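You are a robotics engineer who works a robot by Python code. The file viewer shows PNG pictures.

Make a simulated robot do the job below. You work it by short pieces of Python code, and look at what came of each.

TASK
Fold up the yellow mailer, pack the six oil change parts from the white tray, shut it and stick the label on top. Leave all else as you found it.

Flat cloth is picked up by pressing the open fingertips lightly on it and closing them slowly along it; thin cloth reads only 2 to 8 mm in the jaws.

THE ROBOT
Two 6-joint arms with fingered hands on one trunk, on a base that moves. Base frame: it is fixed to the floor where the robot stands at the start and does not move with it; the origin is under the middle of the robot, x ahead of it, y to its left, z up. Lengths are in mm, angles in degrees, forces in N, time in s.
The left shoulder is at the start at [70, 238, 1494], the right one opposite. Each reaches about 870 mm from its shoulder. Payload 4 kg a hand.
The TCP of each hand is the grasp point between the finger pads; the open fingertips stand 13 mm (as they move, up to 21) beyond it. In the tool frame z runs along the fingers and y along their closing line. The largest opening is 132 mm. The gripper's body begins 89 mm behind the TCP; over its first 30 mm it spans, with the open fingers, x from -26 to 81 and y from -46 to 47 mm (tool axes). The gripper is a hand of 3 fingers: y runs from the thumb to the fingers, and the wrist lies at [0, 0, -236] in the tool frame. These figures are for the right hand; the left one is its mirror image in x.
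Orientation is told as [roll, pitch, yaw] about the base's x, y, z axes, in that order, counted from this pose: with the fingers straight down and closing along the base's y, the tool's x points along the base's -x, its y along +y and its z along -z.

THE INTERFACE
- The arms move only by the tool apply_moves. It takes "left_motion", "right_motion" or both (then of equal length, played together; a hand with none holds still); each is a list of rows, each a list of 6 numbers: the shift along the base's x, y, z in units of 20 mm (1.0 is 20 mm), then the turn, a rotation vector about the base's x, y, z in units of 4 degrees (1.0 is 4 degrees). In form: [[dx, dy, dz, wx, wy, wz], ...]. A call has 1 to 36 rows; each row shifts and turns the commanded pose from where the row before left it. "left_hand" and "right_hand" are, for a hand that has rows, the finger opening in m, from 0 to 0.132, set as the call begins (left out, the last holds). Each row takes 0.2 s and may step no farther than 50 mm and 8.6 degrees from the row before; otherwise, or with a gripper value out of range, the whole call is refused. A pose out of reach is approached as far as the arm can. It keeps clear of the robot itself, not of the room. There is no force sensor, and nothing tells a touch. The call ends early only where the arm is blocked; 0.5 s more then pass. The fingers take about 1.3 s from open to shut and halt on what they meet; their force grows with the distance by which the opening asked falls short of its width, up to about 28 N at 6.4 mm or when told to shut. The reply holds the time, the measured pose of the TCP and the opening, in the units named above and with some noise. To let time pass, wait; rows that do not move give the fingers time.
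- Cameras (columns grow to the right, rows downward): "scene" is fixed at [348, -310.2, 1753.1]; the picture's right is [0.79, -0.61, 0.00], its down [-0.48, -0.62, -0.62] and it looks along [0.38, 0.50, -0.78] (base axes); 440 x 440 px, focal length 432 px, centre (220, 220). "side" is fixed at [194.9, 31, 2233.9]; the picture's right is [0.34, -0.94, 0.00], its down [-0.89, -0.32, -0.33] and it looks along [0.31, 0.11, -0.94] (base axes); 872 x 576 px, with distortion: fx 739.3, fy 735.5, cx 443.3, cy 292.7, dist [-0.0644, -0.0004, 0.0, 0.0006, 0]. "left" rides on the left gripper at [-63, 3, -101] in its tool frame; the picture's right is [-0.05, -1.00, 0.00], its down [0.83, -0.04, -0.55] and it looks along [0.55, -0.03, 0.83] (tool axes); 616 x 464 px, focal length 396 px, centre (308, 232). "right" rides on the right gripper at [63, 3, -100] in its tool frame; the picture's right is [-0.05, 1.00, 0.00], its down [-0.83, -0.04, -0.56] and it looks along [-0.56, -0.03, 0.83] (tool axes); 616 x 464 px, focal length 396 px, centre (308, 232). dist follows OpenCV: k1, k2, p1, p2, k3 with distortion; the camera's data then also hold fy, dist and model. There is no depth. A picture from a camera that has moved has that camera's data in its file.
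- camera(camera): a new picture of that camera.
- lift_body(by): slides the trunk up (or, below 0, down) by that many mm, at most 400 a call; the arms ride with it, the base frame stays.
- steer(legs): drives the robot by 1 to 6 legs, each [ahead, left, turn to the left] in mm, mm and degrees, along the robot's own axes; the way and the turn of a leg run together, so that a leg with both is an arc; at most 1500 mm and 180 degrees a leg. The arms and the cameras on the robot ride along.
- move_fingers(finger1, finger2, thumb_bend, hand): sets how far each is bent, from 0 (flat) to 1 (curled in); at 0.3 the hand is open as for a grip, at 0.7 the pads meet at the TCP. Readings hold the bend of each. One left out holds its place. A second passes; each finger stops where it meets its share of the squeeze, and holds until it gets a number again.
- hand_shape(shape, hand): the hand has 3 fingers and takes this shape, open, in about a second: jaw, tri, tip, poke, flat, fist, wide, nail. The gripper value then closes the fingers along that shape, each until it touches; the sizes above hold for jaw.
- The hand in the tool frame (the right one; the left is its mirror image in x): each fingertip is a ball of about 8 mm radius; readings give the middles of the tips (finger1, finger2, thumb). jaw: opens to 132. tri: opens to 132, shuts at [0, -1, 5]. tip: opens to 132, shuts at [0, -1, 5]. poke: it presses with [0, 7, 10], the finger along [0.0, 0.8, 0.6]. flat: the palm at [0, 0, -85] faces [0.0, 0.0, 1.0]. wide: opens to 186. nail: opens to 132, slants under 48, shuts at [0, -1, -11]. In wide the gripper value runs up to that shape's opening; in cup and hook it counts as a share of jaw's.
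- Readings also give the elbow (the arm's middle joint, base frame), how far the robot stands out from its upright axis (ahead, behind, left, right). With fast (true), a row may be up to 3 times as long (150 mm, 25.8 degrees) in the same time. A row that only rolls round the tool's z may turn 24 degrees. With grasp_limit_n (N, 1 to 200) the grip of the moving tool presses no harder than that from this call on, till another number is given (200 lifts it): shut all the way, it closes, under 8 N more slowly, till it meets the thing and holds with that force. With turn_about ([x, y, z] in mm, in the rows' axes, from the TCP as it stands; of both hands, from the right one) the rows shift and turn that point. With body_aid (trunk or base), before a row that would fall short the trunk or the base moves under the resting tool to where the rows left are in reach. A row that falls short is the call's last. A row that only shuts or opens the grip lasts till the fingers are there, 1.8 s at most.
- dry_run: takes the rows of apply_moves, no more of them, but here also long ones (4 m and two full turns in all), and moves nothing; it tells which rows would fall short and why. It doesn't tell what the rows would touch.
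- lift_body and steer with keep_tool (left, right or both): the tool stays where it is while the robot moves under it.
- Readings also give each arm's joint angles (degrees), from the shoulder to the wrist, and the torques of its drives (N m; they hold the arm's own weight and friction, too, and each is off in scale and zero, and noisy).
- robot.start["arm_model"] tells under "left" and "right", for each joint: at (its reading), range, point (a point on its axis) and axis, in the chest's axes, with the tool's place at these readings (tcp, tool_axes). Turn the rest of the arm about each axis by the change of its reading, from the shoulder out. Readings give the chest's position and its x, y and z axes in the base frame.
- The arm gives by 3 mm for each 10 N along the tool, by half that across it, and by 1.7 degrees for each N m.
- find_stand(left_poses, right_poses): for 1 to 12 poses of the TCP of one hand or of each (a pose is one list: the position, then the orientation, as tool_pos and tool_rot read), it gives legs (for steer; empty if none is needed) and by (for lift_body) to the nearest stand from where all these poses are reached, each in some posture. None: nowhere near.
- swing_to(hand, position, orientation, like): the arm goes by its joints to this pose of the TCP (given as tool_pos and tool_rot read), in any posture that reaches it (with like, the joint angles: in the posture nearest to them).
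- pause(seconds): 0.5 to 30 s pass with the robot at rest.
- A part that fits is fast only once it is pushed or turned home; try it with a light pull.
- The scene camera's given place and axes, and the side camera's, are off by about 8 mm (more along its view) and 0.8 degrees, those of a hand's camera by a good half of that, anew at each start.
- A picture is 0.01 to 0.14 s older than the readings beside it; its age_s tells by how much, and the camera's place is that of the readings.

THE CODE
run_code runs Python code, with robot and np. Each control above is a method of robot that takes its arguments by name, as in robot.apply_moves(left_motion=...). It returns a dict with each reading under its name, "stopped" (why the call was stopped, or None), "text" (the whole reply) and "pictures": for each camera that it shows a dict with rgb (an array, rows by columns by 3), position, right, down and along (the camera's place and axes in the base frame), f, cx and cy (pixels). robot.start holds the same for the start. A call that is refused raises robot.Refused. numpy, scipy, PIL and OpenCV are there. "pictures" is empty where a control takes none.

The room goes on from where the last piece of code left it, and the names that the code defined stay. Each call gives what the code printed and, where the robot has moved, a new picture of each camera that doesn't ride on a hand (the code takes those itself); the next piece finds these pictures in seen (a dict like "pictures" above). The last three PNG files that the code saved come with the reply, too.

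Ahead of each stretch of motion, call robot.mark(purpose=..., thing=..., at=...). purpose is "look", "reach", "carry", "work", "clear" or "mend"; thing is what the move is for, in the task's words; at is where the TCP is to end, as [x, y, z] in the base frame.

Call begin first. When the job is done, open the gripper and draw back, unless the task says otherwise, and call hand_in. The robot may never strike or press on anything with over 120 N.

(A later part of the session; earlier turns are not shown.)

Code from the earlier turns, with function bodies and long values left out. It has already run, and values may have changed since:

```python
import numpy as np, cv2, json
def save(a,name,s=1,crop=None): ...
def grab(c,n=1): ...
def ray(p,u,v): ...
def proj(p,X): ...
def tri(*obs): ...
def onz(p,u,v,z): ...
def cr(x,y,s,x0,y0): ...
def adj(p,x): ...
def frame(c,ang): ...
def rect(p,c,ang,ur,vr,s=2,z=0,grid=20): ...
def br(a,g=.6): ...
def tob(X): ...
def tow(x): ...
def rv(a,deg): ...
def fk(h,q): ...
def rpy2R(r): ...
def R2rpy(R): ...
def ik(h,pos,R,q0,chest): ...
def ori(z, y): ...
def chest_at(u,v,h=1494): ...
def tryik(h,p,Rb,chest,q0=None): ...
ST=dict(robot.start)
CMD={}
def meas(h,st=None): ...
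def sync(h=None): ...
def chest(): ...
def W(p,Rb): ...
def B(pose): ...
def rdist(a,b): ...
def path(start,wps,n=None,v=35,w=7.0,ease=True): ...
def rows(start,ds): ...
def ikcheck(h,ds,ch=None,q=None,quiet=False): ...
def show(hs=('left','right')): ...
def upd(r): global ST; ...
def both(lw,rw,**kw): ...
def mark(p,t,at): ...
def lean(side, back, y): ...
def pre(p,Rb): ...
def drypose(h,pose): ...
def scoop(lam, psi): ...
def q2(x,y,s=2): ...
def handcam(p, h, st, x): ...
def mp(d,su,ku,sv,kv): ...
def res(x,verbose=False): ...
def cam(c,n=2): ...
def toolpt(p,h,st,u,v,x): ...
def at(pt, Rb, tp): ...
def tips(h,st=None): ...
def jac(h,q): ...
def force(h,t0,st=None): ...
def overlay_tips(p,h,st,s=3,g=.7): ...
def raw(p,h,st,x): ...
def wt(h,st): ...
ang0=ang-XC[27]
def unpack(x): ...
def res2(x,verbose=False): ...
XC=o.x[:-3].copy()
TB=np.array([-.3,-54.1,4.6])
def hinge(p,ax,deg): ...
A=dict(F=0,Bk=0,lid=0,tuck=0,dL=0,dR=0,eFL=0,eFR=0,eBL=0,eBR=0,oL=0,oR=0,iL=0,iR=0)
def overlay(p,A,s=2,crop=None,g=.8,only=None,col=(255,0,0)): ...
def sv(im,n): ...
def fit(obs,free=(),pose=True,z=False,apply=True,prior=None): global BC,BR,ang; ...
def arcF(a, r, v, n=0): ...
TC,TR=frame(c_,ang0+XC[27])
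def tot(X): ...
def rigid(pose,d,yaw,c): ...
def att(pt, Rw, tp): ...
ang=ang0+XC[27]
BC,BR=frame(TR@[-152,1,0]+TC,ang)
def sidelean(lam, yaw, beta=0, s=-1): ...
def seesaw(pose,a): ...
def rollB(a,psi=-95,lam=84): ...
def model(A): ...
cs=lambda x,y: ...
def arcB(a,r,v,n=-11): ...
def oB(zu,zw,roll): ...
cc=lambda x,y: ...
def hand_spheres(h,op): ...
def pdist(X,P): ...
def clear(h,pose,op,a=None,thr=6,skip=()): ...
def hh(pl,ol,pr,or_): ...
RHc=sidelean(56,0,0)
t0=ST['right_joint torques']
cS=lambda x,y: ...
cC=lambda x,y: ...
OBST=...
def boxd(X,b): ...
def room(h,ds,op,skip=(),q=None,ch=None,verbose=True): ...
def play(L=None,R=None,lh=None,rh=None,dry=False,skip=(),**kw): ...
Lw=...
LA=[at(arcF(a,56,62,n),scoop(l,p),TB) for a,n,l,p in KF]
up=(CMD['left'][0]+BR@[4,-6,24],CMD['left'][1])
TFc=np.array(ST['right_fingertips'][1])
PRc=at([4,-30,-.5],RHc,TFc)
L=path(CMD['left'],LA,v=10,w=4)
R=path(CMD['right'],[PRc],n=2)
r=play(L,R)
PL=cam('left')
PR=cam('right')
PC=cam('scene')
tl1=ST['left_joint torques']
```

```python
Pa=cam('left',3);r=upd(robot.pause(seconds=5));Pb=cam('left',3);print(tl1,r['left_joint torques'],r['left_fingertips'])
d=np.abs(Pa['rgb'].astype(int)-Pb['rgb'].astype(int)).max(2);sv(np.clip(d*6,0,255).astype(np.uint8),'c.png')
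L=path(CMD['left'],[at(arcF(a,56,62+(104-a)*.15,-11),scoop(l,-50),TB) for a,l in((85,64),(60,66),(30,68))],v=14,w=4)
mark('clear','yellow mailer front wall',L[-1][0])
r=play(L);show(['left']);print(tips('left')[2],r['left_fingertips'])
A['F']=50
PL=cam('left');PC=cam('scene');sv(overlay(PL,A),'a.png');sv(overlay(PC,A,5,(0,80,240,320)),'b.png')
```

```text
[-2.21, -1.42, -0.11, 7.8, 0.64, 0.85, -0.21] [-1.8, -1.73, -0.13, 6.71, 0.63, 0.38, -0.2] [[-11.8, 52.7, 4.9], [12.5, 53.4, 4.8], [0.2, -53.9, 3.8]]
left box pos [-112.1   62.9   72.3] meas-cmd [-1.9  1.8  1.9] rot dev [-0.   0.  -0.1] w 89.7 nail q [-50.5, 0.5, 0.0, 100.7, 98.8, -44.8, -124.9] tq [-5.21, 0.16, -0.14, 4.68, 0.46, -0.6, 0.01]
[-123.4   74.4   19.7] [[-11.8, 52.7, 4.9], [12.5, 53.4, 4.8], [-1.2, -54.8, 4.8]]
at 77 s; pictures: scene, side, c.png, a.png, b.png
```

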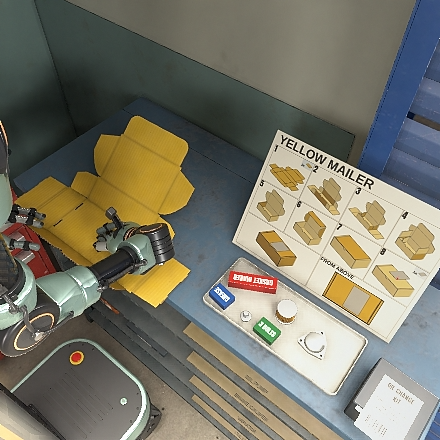

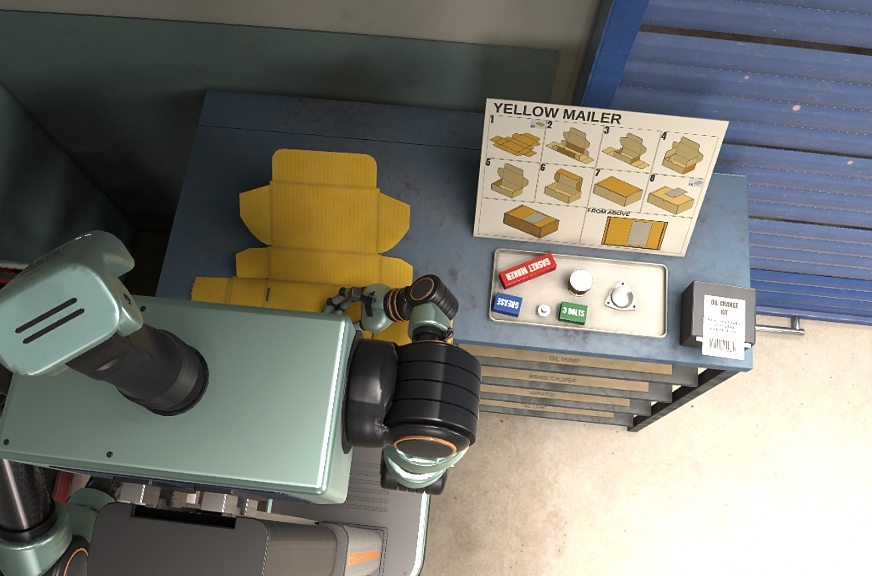

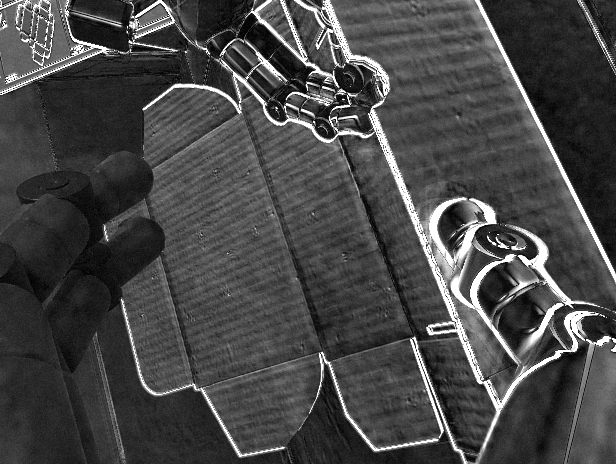

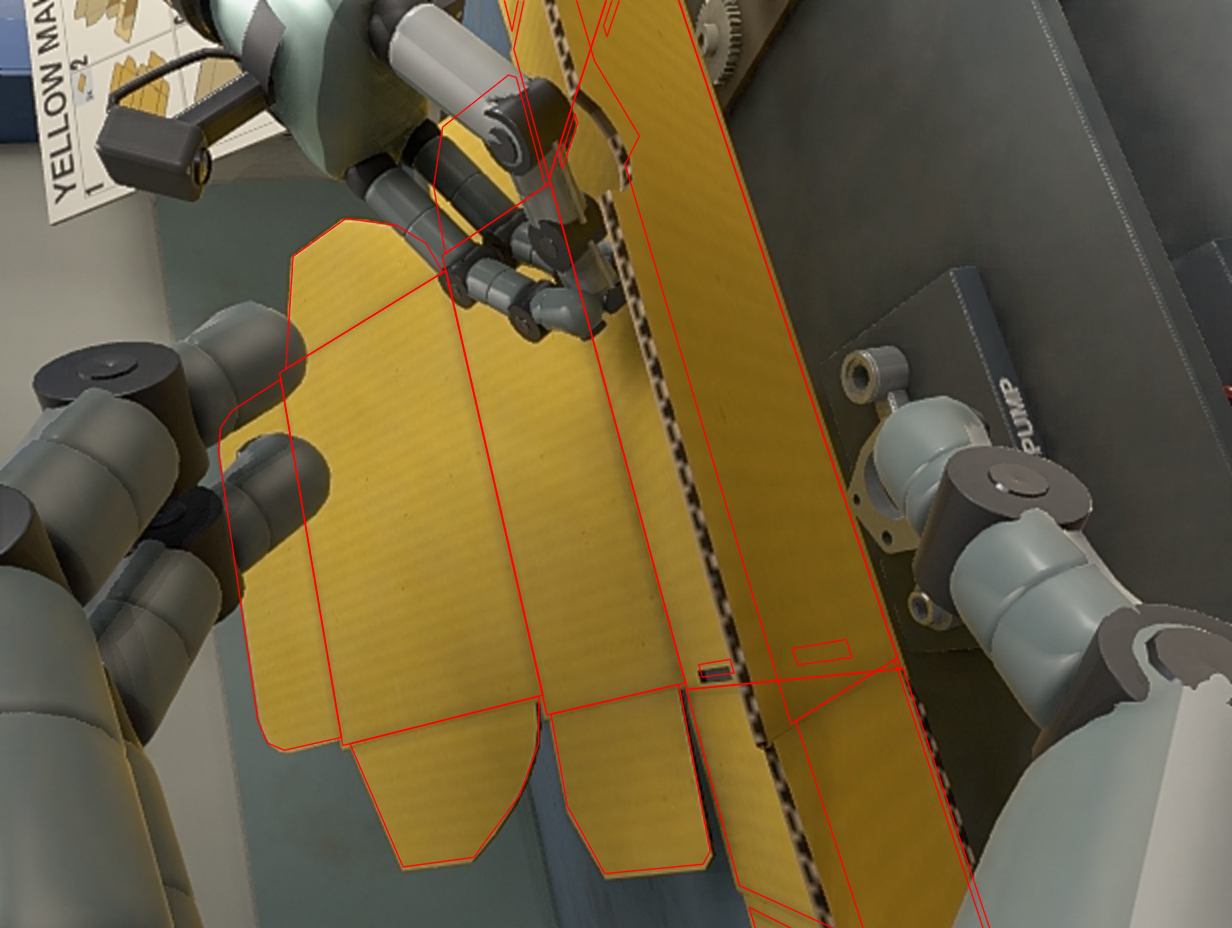

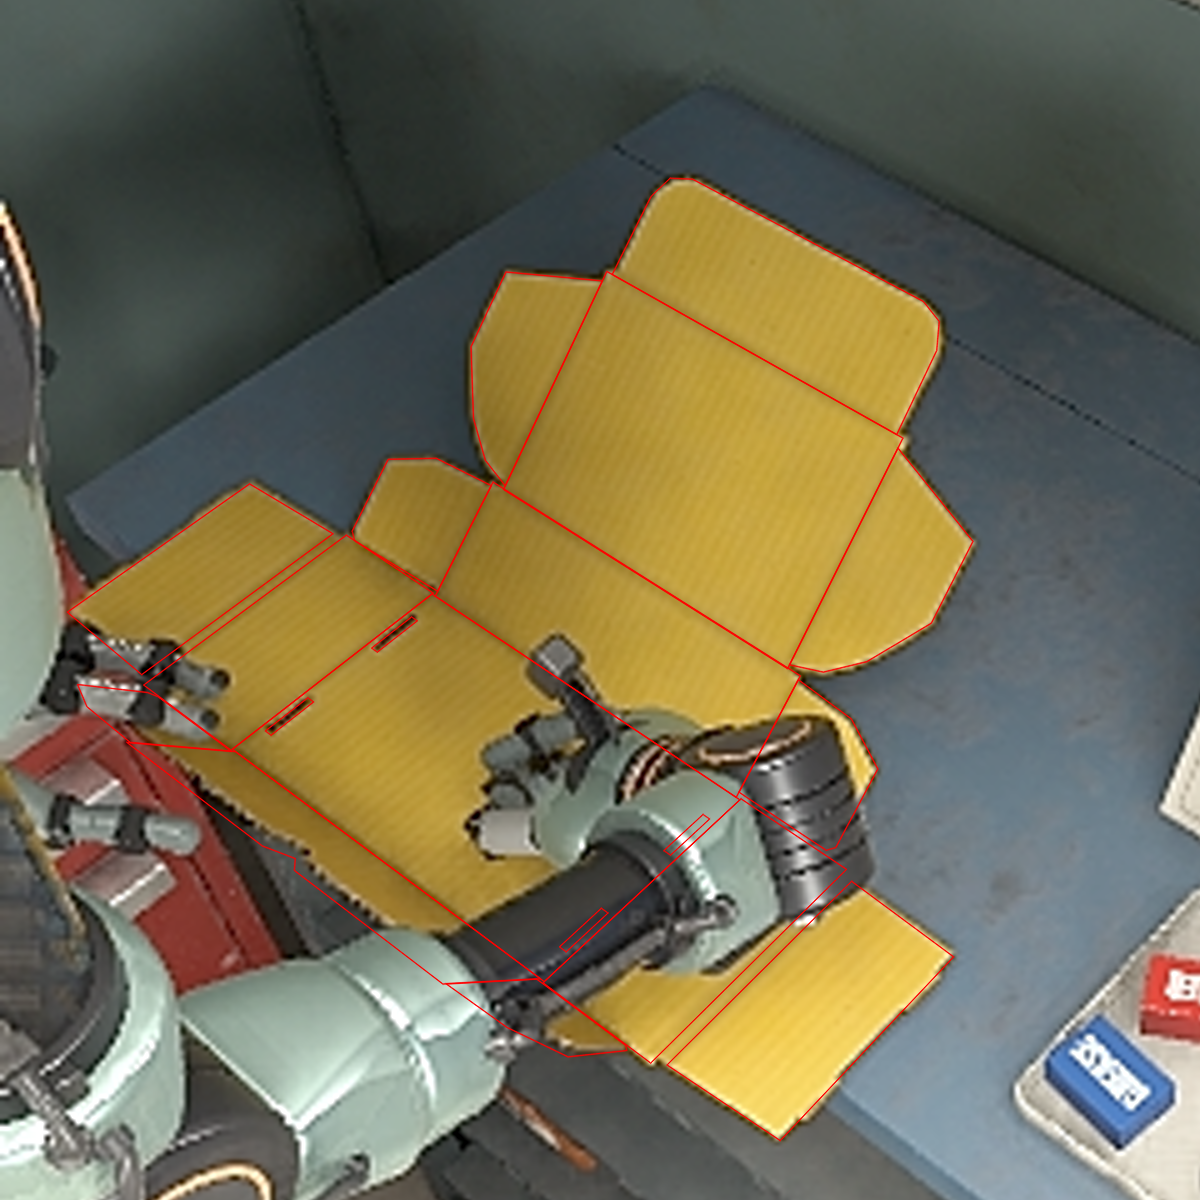

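```python
fit([(PL,'F',(-136.2,110.3,-1),q2(762,745)),(PL,'F',(-136.2,11.2,-1),q2(605,194)),(PL,'F',(-136.2,-11.2,-1),q2(573,93))],free=('F',),pose=False)
DH=90;ch=(chest()[0]-[0,0,DH],chest()[1])
def oB(zu,zw,roll): return ori((zu,-1,zw),(-np.sin(np.radians(roll)),0,np.cos(np.radians(roll))))
PRE=at((116,196,30),oB(.1,-.12,-60),TB)
KB=[(40,at(arcB(38,58,100,-13),oB(.04,-.09,-60),TB))]
for a,r_,v,zu,zw,ro in((55,66,98,-.02,-.08,-46),(72,82,92,-.12,-.1,-32),(90,98,80,-.2,-.16,-16),(110,106,66,-.24,-.28,-4),(135,108,54,-.16,-.44,0),(150,108,50,-.08,-.52,0),(163,108,48,0,-.58,0)):
    KB.append((a,at(arcB(a,r_,v,-10),oB(zu,zw,ro),TB)))
TF55=np.array([-12,35.5,5.5]);RFL=sidelean(36,0,4.6);print(RFL@(np.array([0,-36.5,4.5])-TF55))
PRf=at([57,-210,9.0],RFL,TF55);ikcheck('right',[PRf],ch=ch);room('right',[PRf],55,ch=ch)
q,w=ikcheck('left',[PRE],ch=ch,q=np.array([20,15,0,50,95,-90,-80.]));print(clear('left',PRE,90))
for a,ps in KB:
    aa={'Bk':a,'lid':0,'eBL':9 if a<100 else 0};q,w=ikcheck('left',[ps],ch=ch,q=q,quiet=True);print(a,'ik %.0f m %.0f'%w[:2],q.round(),clear('left',ps,90,aa),clear('right',PRf,55,aa,10,skip=('iR','oR')),room('left',[ps],90,q=q,ch=ch,verbose=False))
for a,v,l,p in((50,30,74,-62),(75,25,72,-62),(100,20,70,-64),(130,20,62,-70),(170,20,52,-80)):
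    ps=at(arcF(a,58,v,-11),scoop(l,p),TB);q,w=ikcheck('left',[ps],ch=ch,q=q,quiet=True);print('F',a,'ik %.0f m %.0f'%w[:2],q.round(),clear('left',ps,90,{'F':a,'Bk':86,'lid':0}),room('left',[ps],90,q=q,ch=ch,verbose=False))
```

```text
F (-136.2, 110.3, -1) [-0.8 -7.9]; F (-136.2, 11.2, -1) [-1.4 -7.7]; F (-136.2, -11.2, -1) [-0. -8.]; 
shift [ 0.  0. -0. -0.] {'F': 55.1}
[-72.4   9.1   2.1]
right rows 1 ik err 0.0 margin 30 maxstep 29 end q [-15.  21.   0. 108.  56. -85.   3.] []
right room {}
left rows 1 ik err 0.0 margin 17 maxstep 21 end q [ 21.  22.   0.  38. 101. -98. -59.] []
[]
40 ik 0 m 21 [ 21.  12.   0.  41.  95. -94. -57.] ['Bk:T2 3', 'dL:A0 2', 'eBL:T1 2'] ['table:Btip 4'] {}
55 ik 0 m 19 [ 16.  13.   0.  54.  96. -96. -63.] ['Bk:T2 -2', 'lid:T2 -1', 'dL:T2 0', 'eBL:T2 -2'] ['table:Btip 4'] {}
72 ik 0 m 15 [  13.   13.    0.   66.   95. -100.  -69.] ['Bk:Ttip 6', 'lid:Ttip -1', 'dL:T2 -0'] ['table:Btip 4'] {}
90 ik 0 m 13 [   7.   12.    0.   82.   93. -102.  -76.] ['lid:Ttip -1', 'dL:T2 3'] ['table:Btip 4'] {}
110 ik 0 m 13 [  -1.   11.    0.   98.   87. -102.  -82.] ['lid:Ttip -1'] ['eBR:Atip 10', 'table:Btip 4'] {}
135 ik 0 m 16 [-12.   7.   0. 112.  75. -99. -83.] ['lid:Ttip -1'] ['table:Btip 4'] {}
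150 ik 0 m 14 [-19.   4.   0. 116.  67. -95. -84.] ['lid:Ttip -1'] ['table:Btip 4'] {}
163 ik 0 m 11 [-24.   2.   0. 117.  62. -90. -86.] ['lid:Ttip -1'] ['table:Btip 4'] {}
F 50 ik 0 m 8 [ -54.   -1.    0.  120.   84.  -58. -108.] ['F:Ttip -0'] {}
F 75 ik 0 m 5 [ -52.   -5.    0.  125.   76.  -60. -100.] ['F:Ttip -0'] {}
F 100 ik 0 m 3 [-47.  -7.   0. 126.  68. -65. -93.] ['F:Ttip -0'] {}
F 130 ik 1 m 0 [-37.  -9.   0. 125.  54. -75. -84.] ['F:Ttip -0'] {}
F 170 ik 12 m 0 [-24.  -9.   0. 116.  45. -87. -84.] ['F:Ttip -0'] {}
at 77 s; pictures: none, as the robot has not moved
```

```python
RFL=sidelean(36,0,5.4);PRf=at([57,-210,9.0],RFL,TF55)
def upz(p,d): return (p[0]+[0,0,d],p[1])
Lw=[at((-150,95,45),scoop(70,-52),TB),at((-120,125,105),scoop(72,-58),TB),at((0,180,125),oB(.3,-.2,-25),TB),upz(PRE,DH)]
Rw=[at([3,-45,40],RHc,TFc),upz(PRf,DH+14)]
L,R=both(Lw,Rw,v=40)
play(L,R,dry=True);print([clear('left',p,90) for p in L],[clear('right',p,55) for p in R])
mark('reach','yellow mailer back wall',PRE[0])
r=play(L,R,rh=55)
r=upd(robot.lift_body(by=-DH));print(r['chest position'])
for h in CMD:CMD[h]=upz(CMD[h],-DH)
show();print(tips('left')[2],tips('right'),r['right_fingertips']);t0=ST['right_joint torques'];tl0=ST['left_joint torques']
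PL=cam('left');PR=cam('right');PS=cam('side');sv(overlay(PL,A),'a.png');sv(overlay(PR,A),'b.png');sv(overlay(PS,A,4,(170,130,490,370)),'c.png')
```

```text
left room {}
right room {}
left rows 13 ik err 0.0 margin 9 maxstep 14 end q [ 21.  22.   0.  38. 101. -98. -59.] []
right rows 13 ik err 0.0 margin 6 maxstep 5 end q [-16.  22.   0. 111.  57. -85.   5.] []
every row is in reach

[[], [], [], [], [], [], [], [], [], [], [], [], []] [['base:Btip 0', 'table:Btip 2'], [], [], [], [], [], [], [], [], [], [], [], []]
[202.7, 301.0, 1405.6]
left box pos [162.3 203.1  58.4] meas-cmd [-0.1  1.1  0.9] rot dev [ 0.   0.  -0.3] w 89.7 nail q [20.3, 21.8, 0.0, 39.3, 101.2, -97.7, -59.0] tq [10.31, 5.18, -0.09, 4.53, 0.65, -0.62, -0.06]
right box pos [  22.9 -204.2   29.7] meas-cmd [ 2.3 -0.6 -1.4] rot dev [-0.5  0.   0.1] w 54.7 jaw q [-16.3, 22.0, 0.0, 111.3, 56.0, -84.5, 4.3] tq [4.12, 4.01, -0.11, 4.94, 0.26, 0.32, -0.07]
[114.8 197.   31.3] [[  57.6 -191.    35.4]
 [  58.5 -211.    21.5]
 [ -12.2 -202.1   23.2]] [[12.1, 35.1, 5.6], [-12.3, 34.7, 5.4], [-0.1, -35.6, 3.8]]
at 82 s; pictures: scene, side, a.png, b.png, c.png
```

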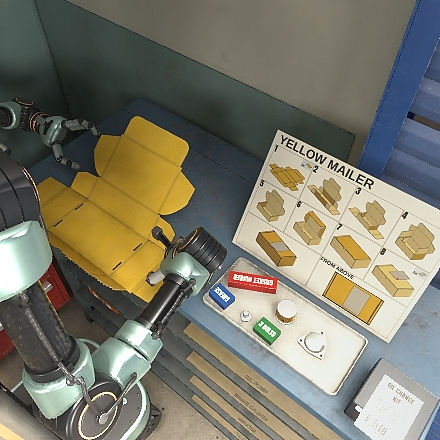

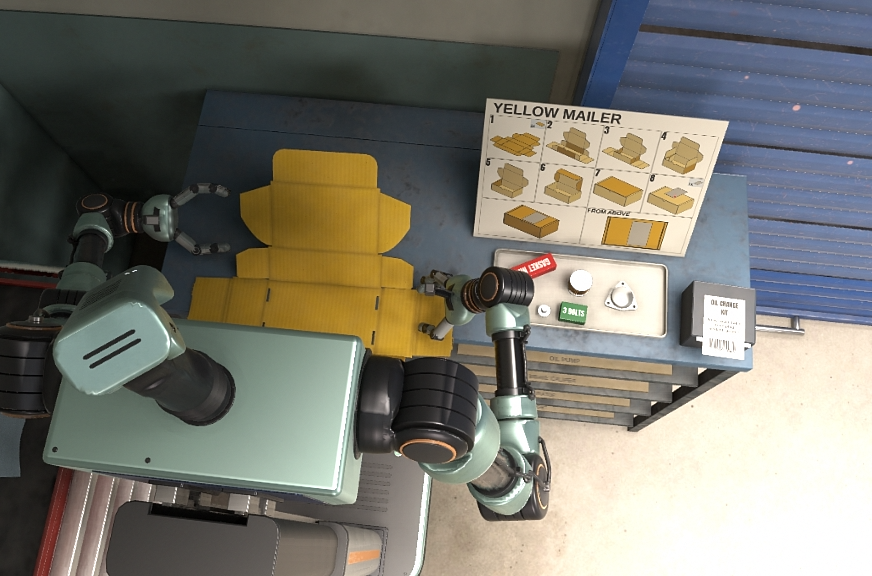

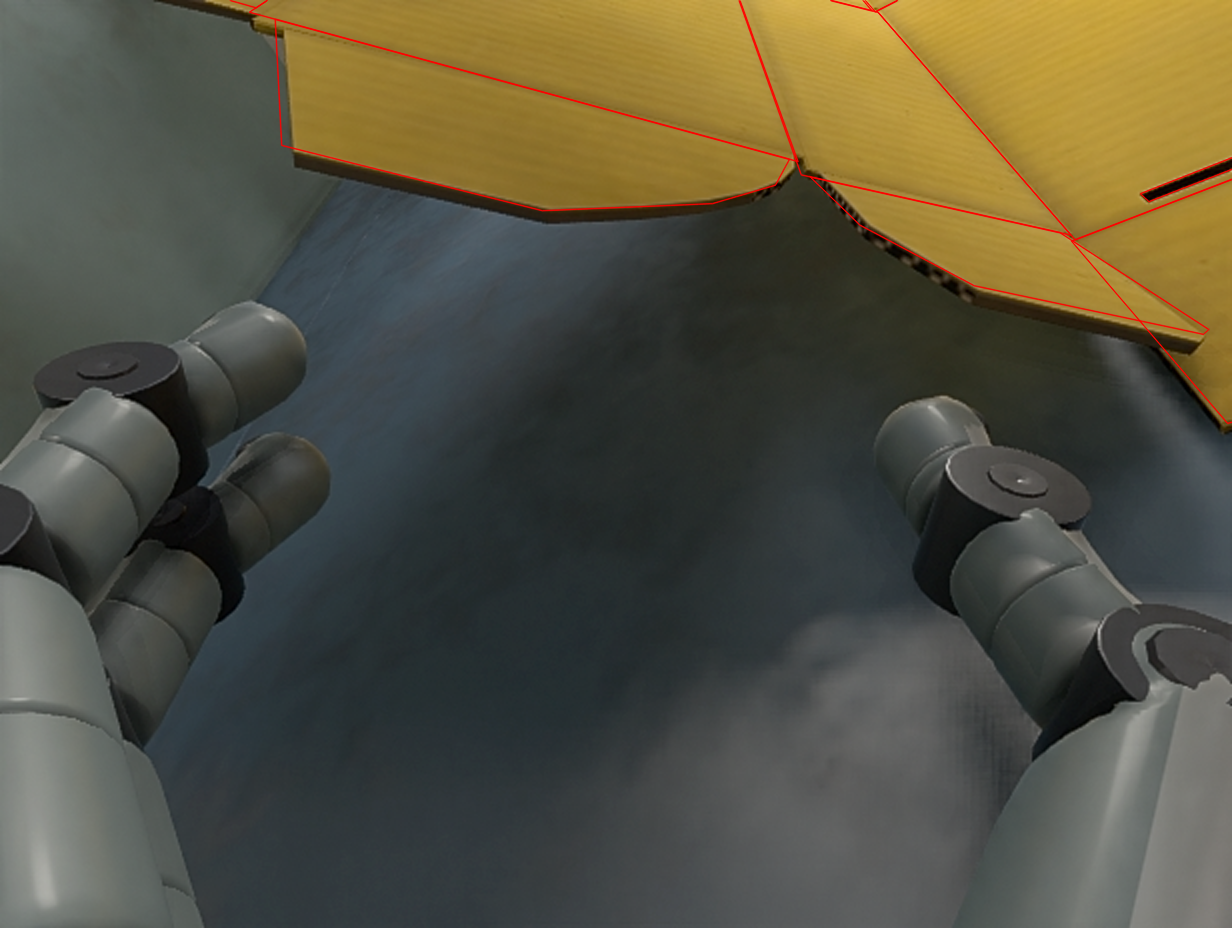

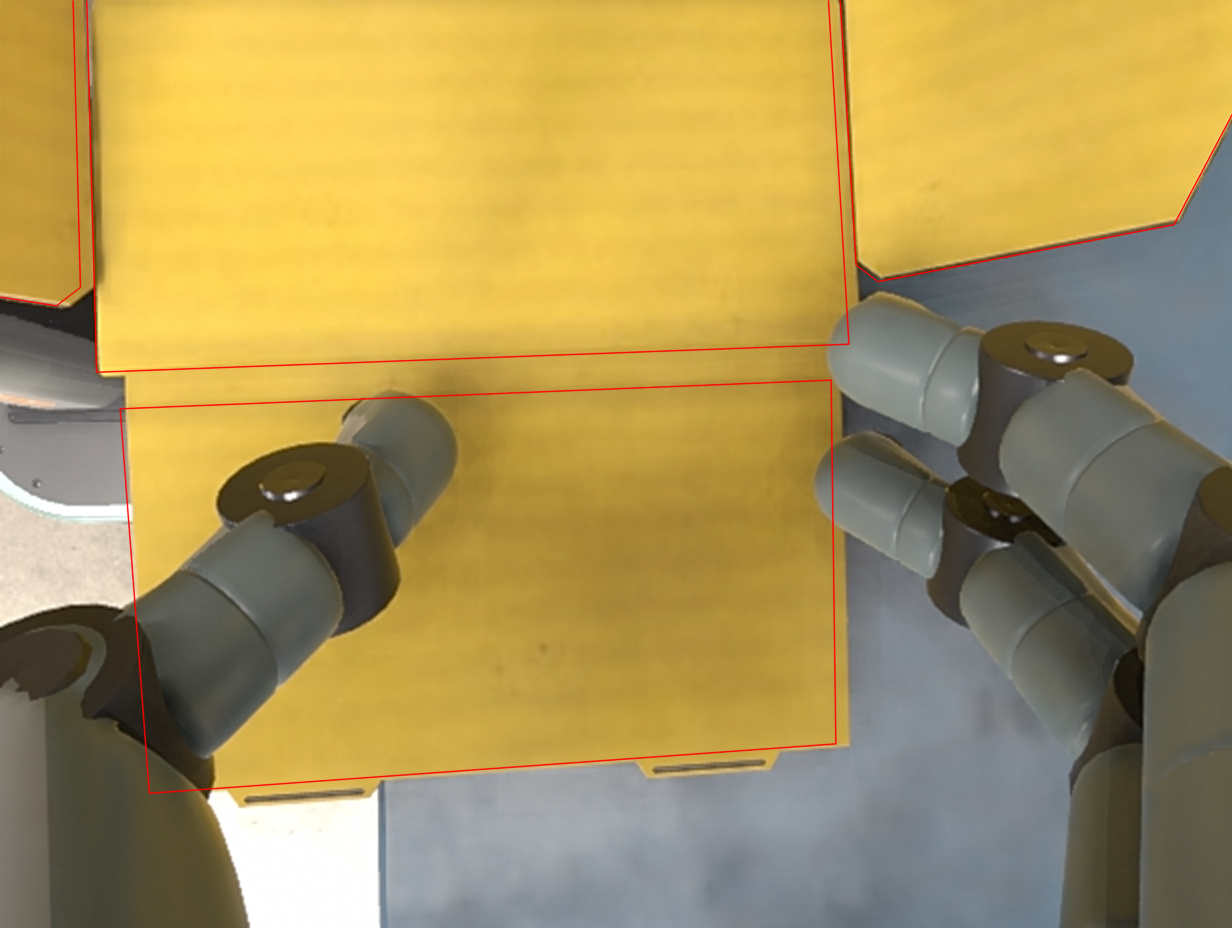

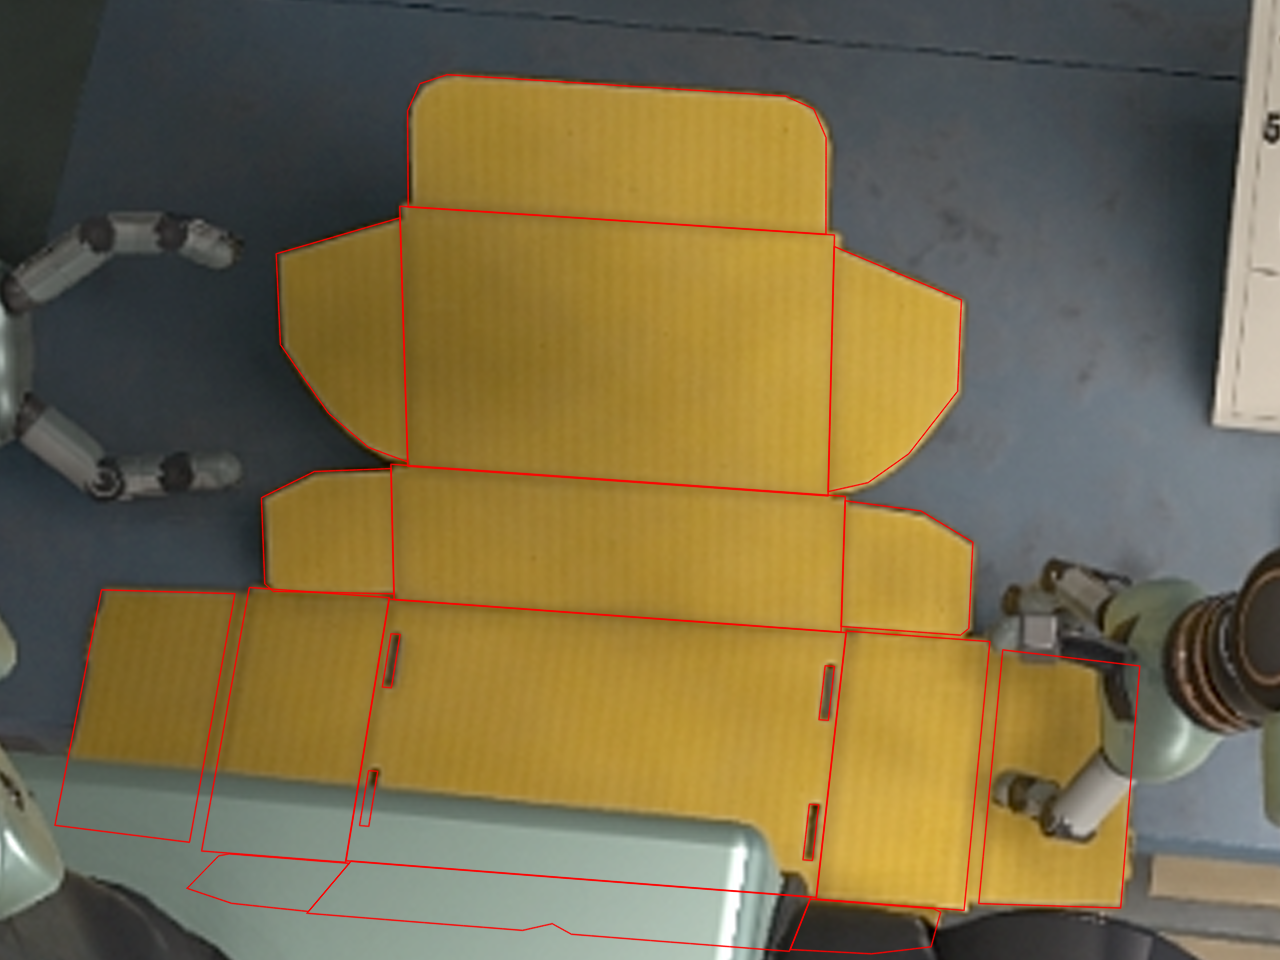

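```python
PRf=at([54,-208,2.5],RFL,TF55)
L,R=both([KB[0][1]],[PRf],v=16)
r=play(L,R);show();print(tips('right'),force('right',t0),tips('left')[2])
L=path(CMD['left'],[p for a,p in KB[1:6]],v=11,w=4)
mark('work','yellow mailer back wall',L[-1][0])
r=play(L);show();print(tips('right'),force('right',t0),tips('left')[2],r['left_fingertips'])
A['Bk']=132;A['lid']=0;A['eBL']=0
PL=cam('left');PR=cam('right');PS=cam('side');PC=cam('scene');sv(overlay(PL,A),'a.png');sv(overlay(PR,A),'b.png');sv(overlay(PC,A,5,(0,80,240,320)),'c.png')
```

```text
left box pos [166. 106.  53.] meas-cmd [-1.2  2.   0.4] rot dev [0.1 0.1 0.3] w 89.7 nail q [19.7, 12.3, 0.0, 43.3, 95.4, -93.4, -56.5] tq [9.75, 3.31, -0.11, 5.45, 0.78, -0.55, 0.03]
right box pos [  21.4 -202.    18. ] meas-cmd [ 3.8 -0.5  7.4] rot dev [-0.4  0.1  0.2] w 55.1 jaw q [-16.1, 20.5, 0.0, 109.0, 54.9, -84.1, 2.3] tq [-1.1, 3.43, -0.24, -0.64, -1.6, 0.16, -0.17]
[[  56.1 -188.7   23.7]
 [  58.8 -208.8   10.8]
 [ -13.7 -200.    11.6]] [-1.2 -4.2 19.7] [118.1 101.5  26.3]
left box pos [ -5.4  37.3 137.9] meas-cmd [-0.4  0.4  3. ] rot dev [ 0.1 -0.   0. ] w 89.4 nail q [-12.7, 7.6, 0.0, 112.6, 75.0, -98.4, -82.8] tq [2.45, 1.46, -0.19, 5.47, 0.69, -0.32, 0.01]
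right box pos [  20.9 -199.4   17.9] meas-cmd [3.3 2.1 7.3] rot dev [-0.   0.1 -0.1] w 54.9 jaw q [-15.9, 20.4, 0.0, 108.8, 55.1, -84.1, 2.3] tq [-1.76, 5.54, -0.29, -0.4, -2.1, 0.12, -0.26]
[[  55.6 -186.3   23.7]
 [  58.2 -206.3   10.6]
 [ -14.3 -197.2   11.5]] [-0.2  0.1 17.9] [-2.4 55.1 86.9] [[-11.8, 52.7, 4.9], [12.5, 53.4, 4.8], [0.2, -54.0, 3.8]]
at 89 s; pictures: scene, side, a.png, b.png, c.png
```

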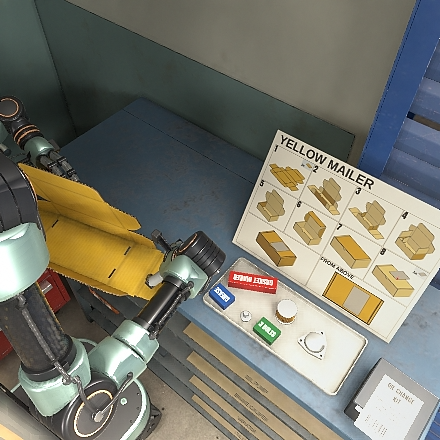

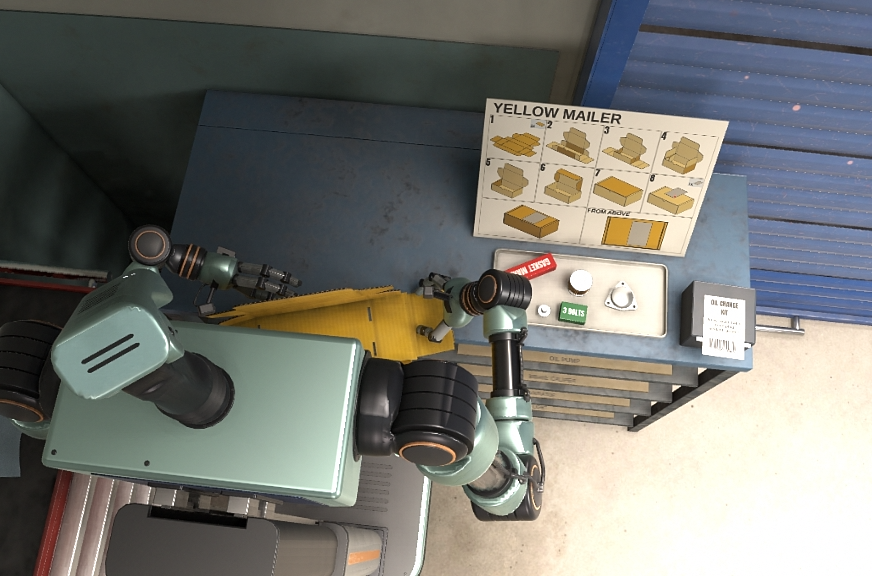

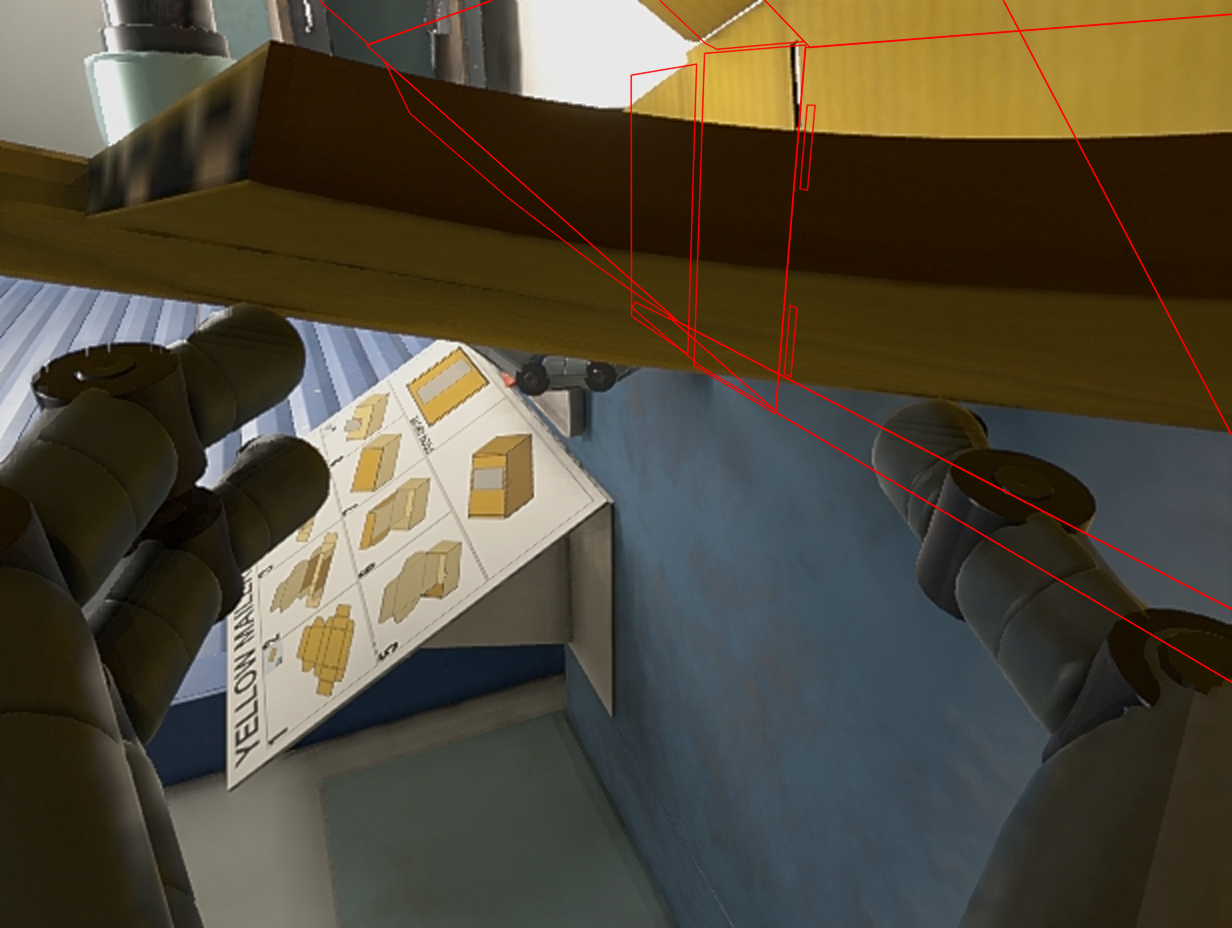

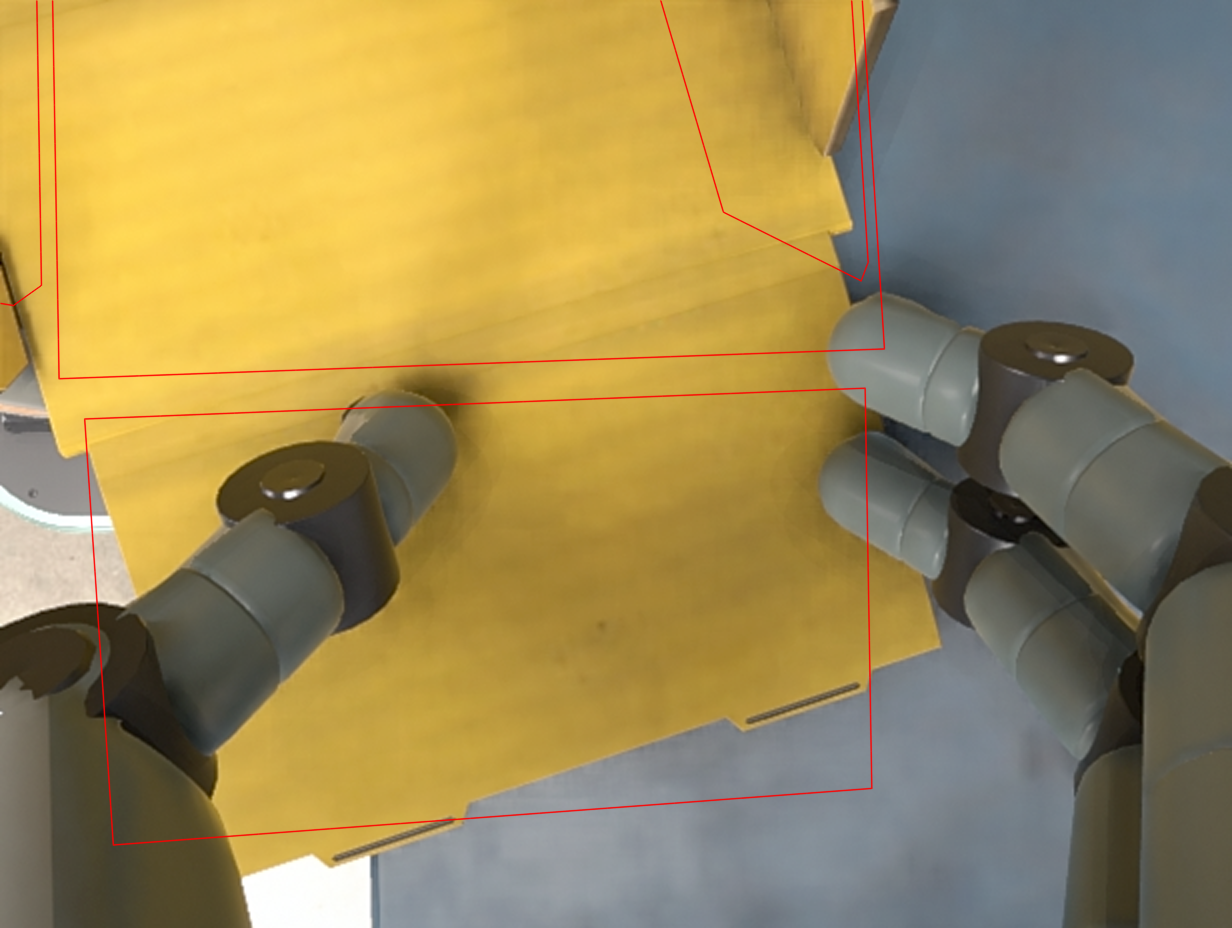

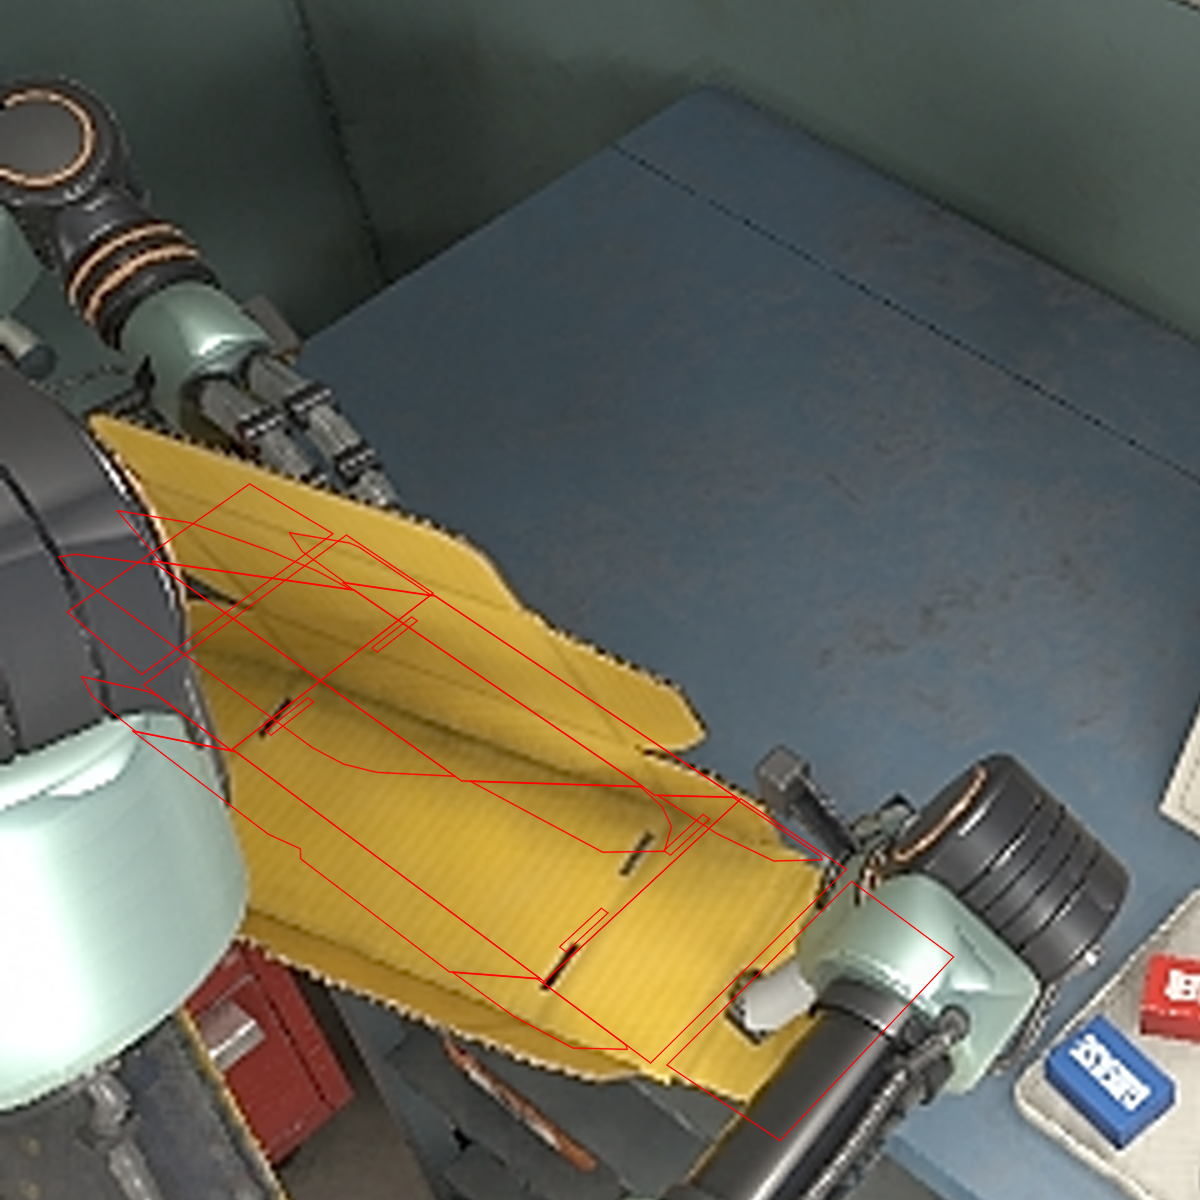

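```python
A['Bk']=100
fit([(PC,'base',(35.1,106.8),cc(276,717)),(PC,'base',(35.1,-106.8),cc(637,853)),(PC,'base',(-35.1,-106.8),cc(561,966)),(PR,'iR',(60.6,-256.3),q2(941,647)),(PR,'oR',(67.5,-182.9),q2(851,226)),(PR,'oR',(-67.5,-182.9),q2(64,457)),(PC,'dR',(192.9,-162),cc(703,740)),(PC,'dR',(237.6,-162),cc(680,690)),(PC,'Bk',(136.2,-110.3),cc(645,755))],free=('Bk',))
print(tot(BC),ang-(ang0+XC[27]),tips('left'),tips('right'))
for v in(-256,-183,-113,0,113,256):print(v,round(float(tob(TR@[-170,v,0]+TC)[0])),end='; ')
sv(overlay(PC,A,5,(0,80,240,320)),'c.png');sv(overlay(PS,A,4,(170,180,490,420)),'b.png');sv(overlay(PL,A),'a.png')
print(clear('left',meas('left'),90))
```

```text
base (35.1, 106.8) [-0.3  0.5]; base (35.1, -106.8) [ 0.3 -0. ]; base (-35.1, -106.8) [ 0.3 -0.1]; iR (60.6, -256.3) [2.5 0.8]; oR (67.5, -182.9) [ 0.2 -0.3]; oR (-67.5, -182.9) [-2.1 -0.2]; dR (192.9, -162) [ 0.2 -0.9]; dR (237.6, -162) [-0.5  0.4]; Bk (136.2, -110.3) [-1.5 -0.8]; 
shift [-48.2  -1.4  14.6  -0. ] {'Bk': 104.8}
[-201.9   -5.3    0. ] 16.191445125026604 [[ 30.1   7.9 184.2]
 [ 52.3  -2.  184.9]
 [ 58.6  43.2  86.9]] [[  54.  -205.1   23.7]
 [  51.4 -225.1   10.6]
 [ -16.4 -198.    11.5]]
-256 -39; -183 -19; -113 1; 0 32; 113 64; 256 104; ['lid:Atip 2', 'tuck:Atip 6', 'dL:cam -9']
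at 89 s; pictures: c.png, b.png, a.png
```

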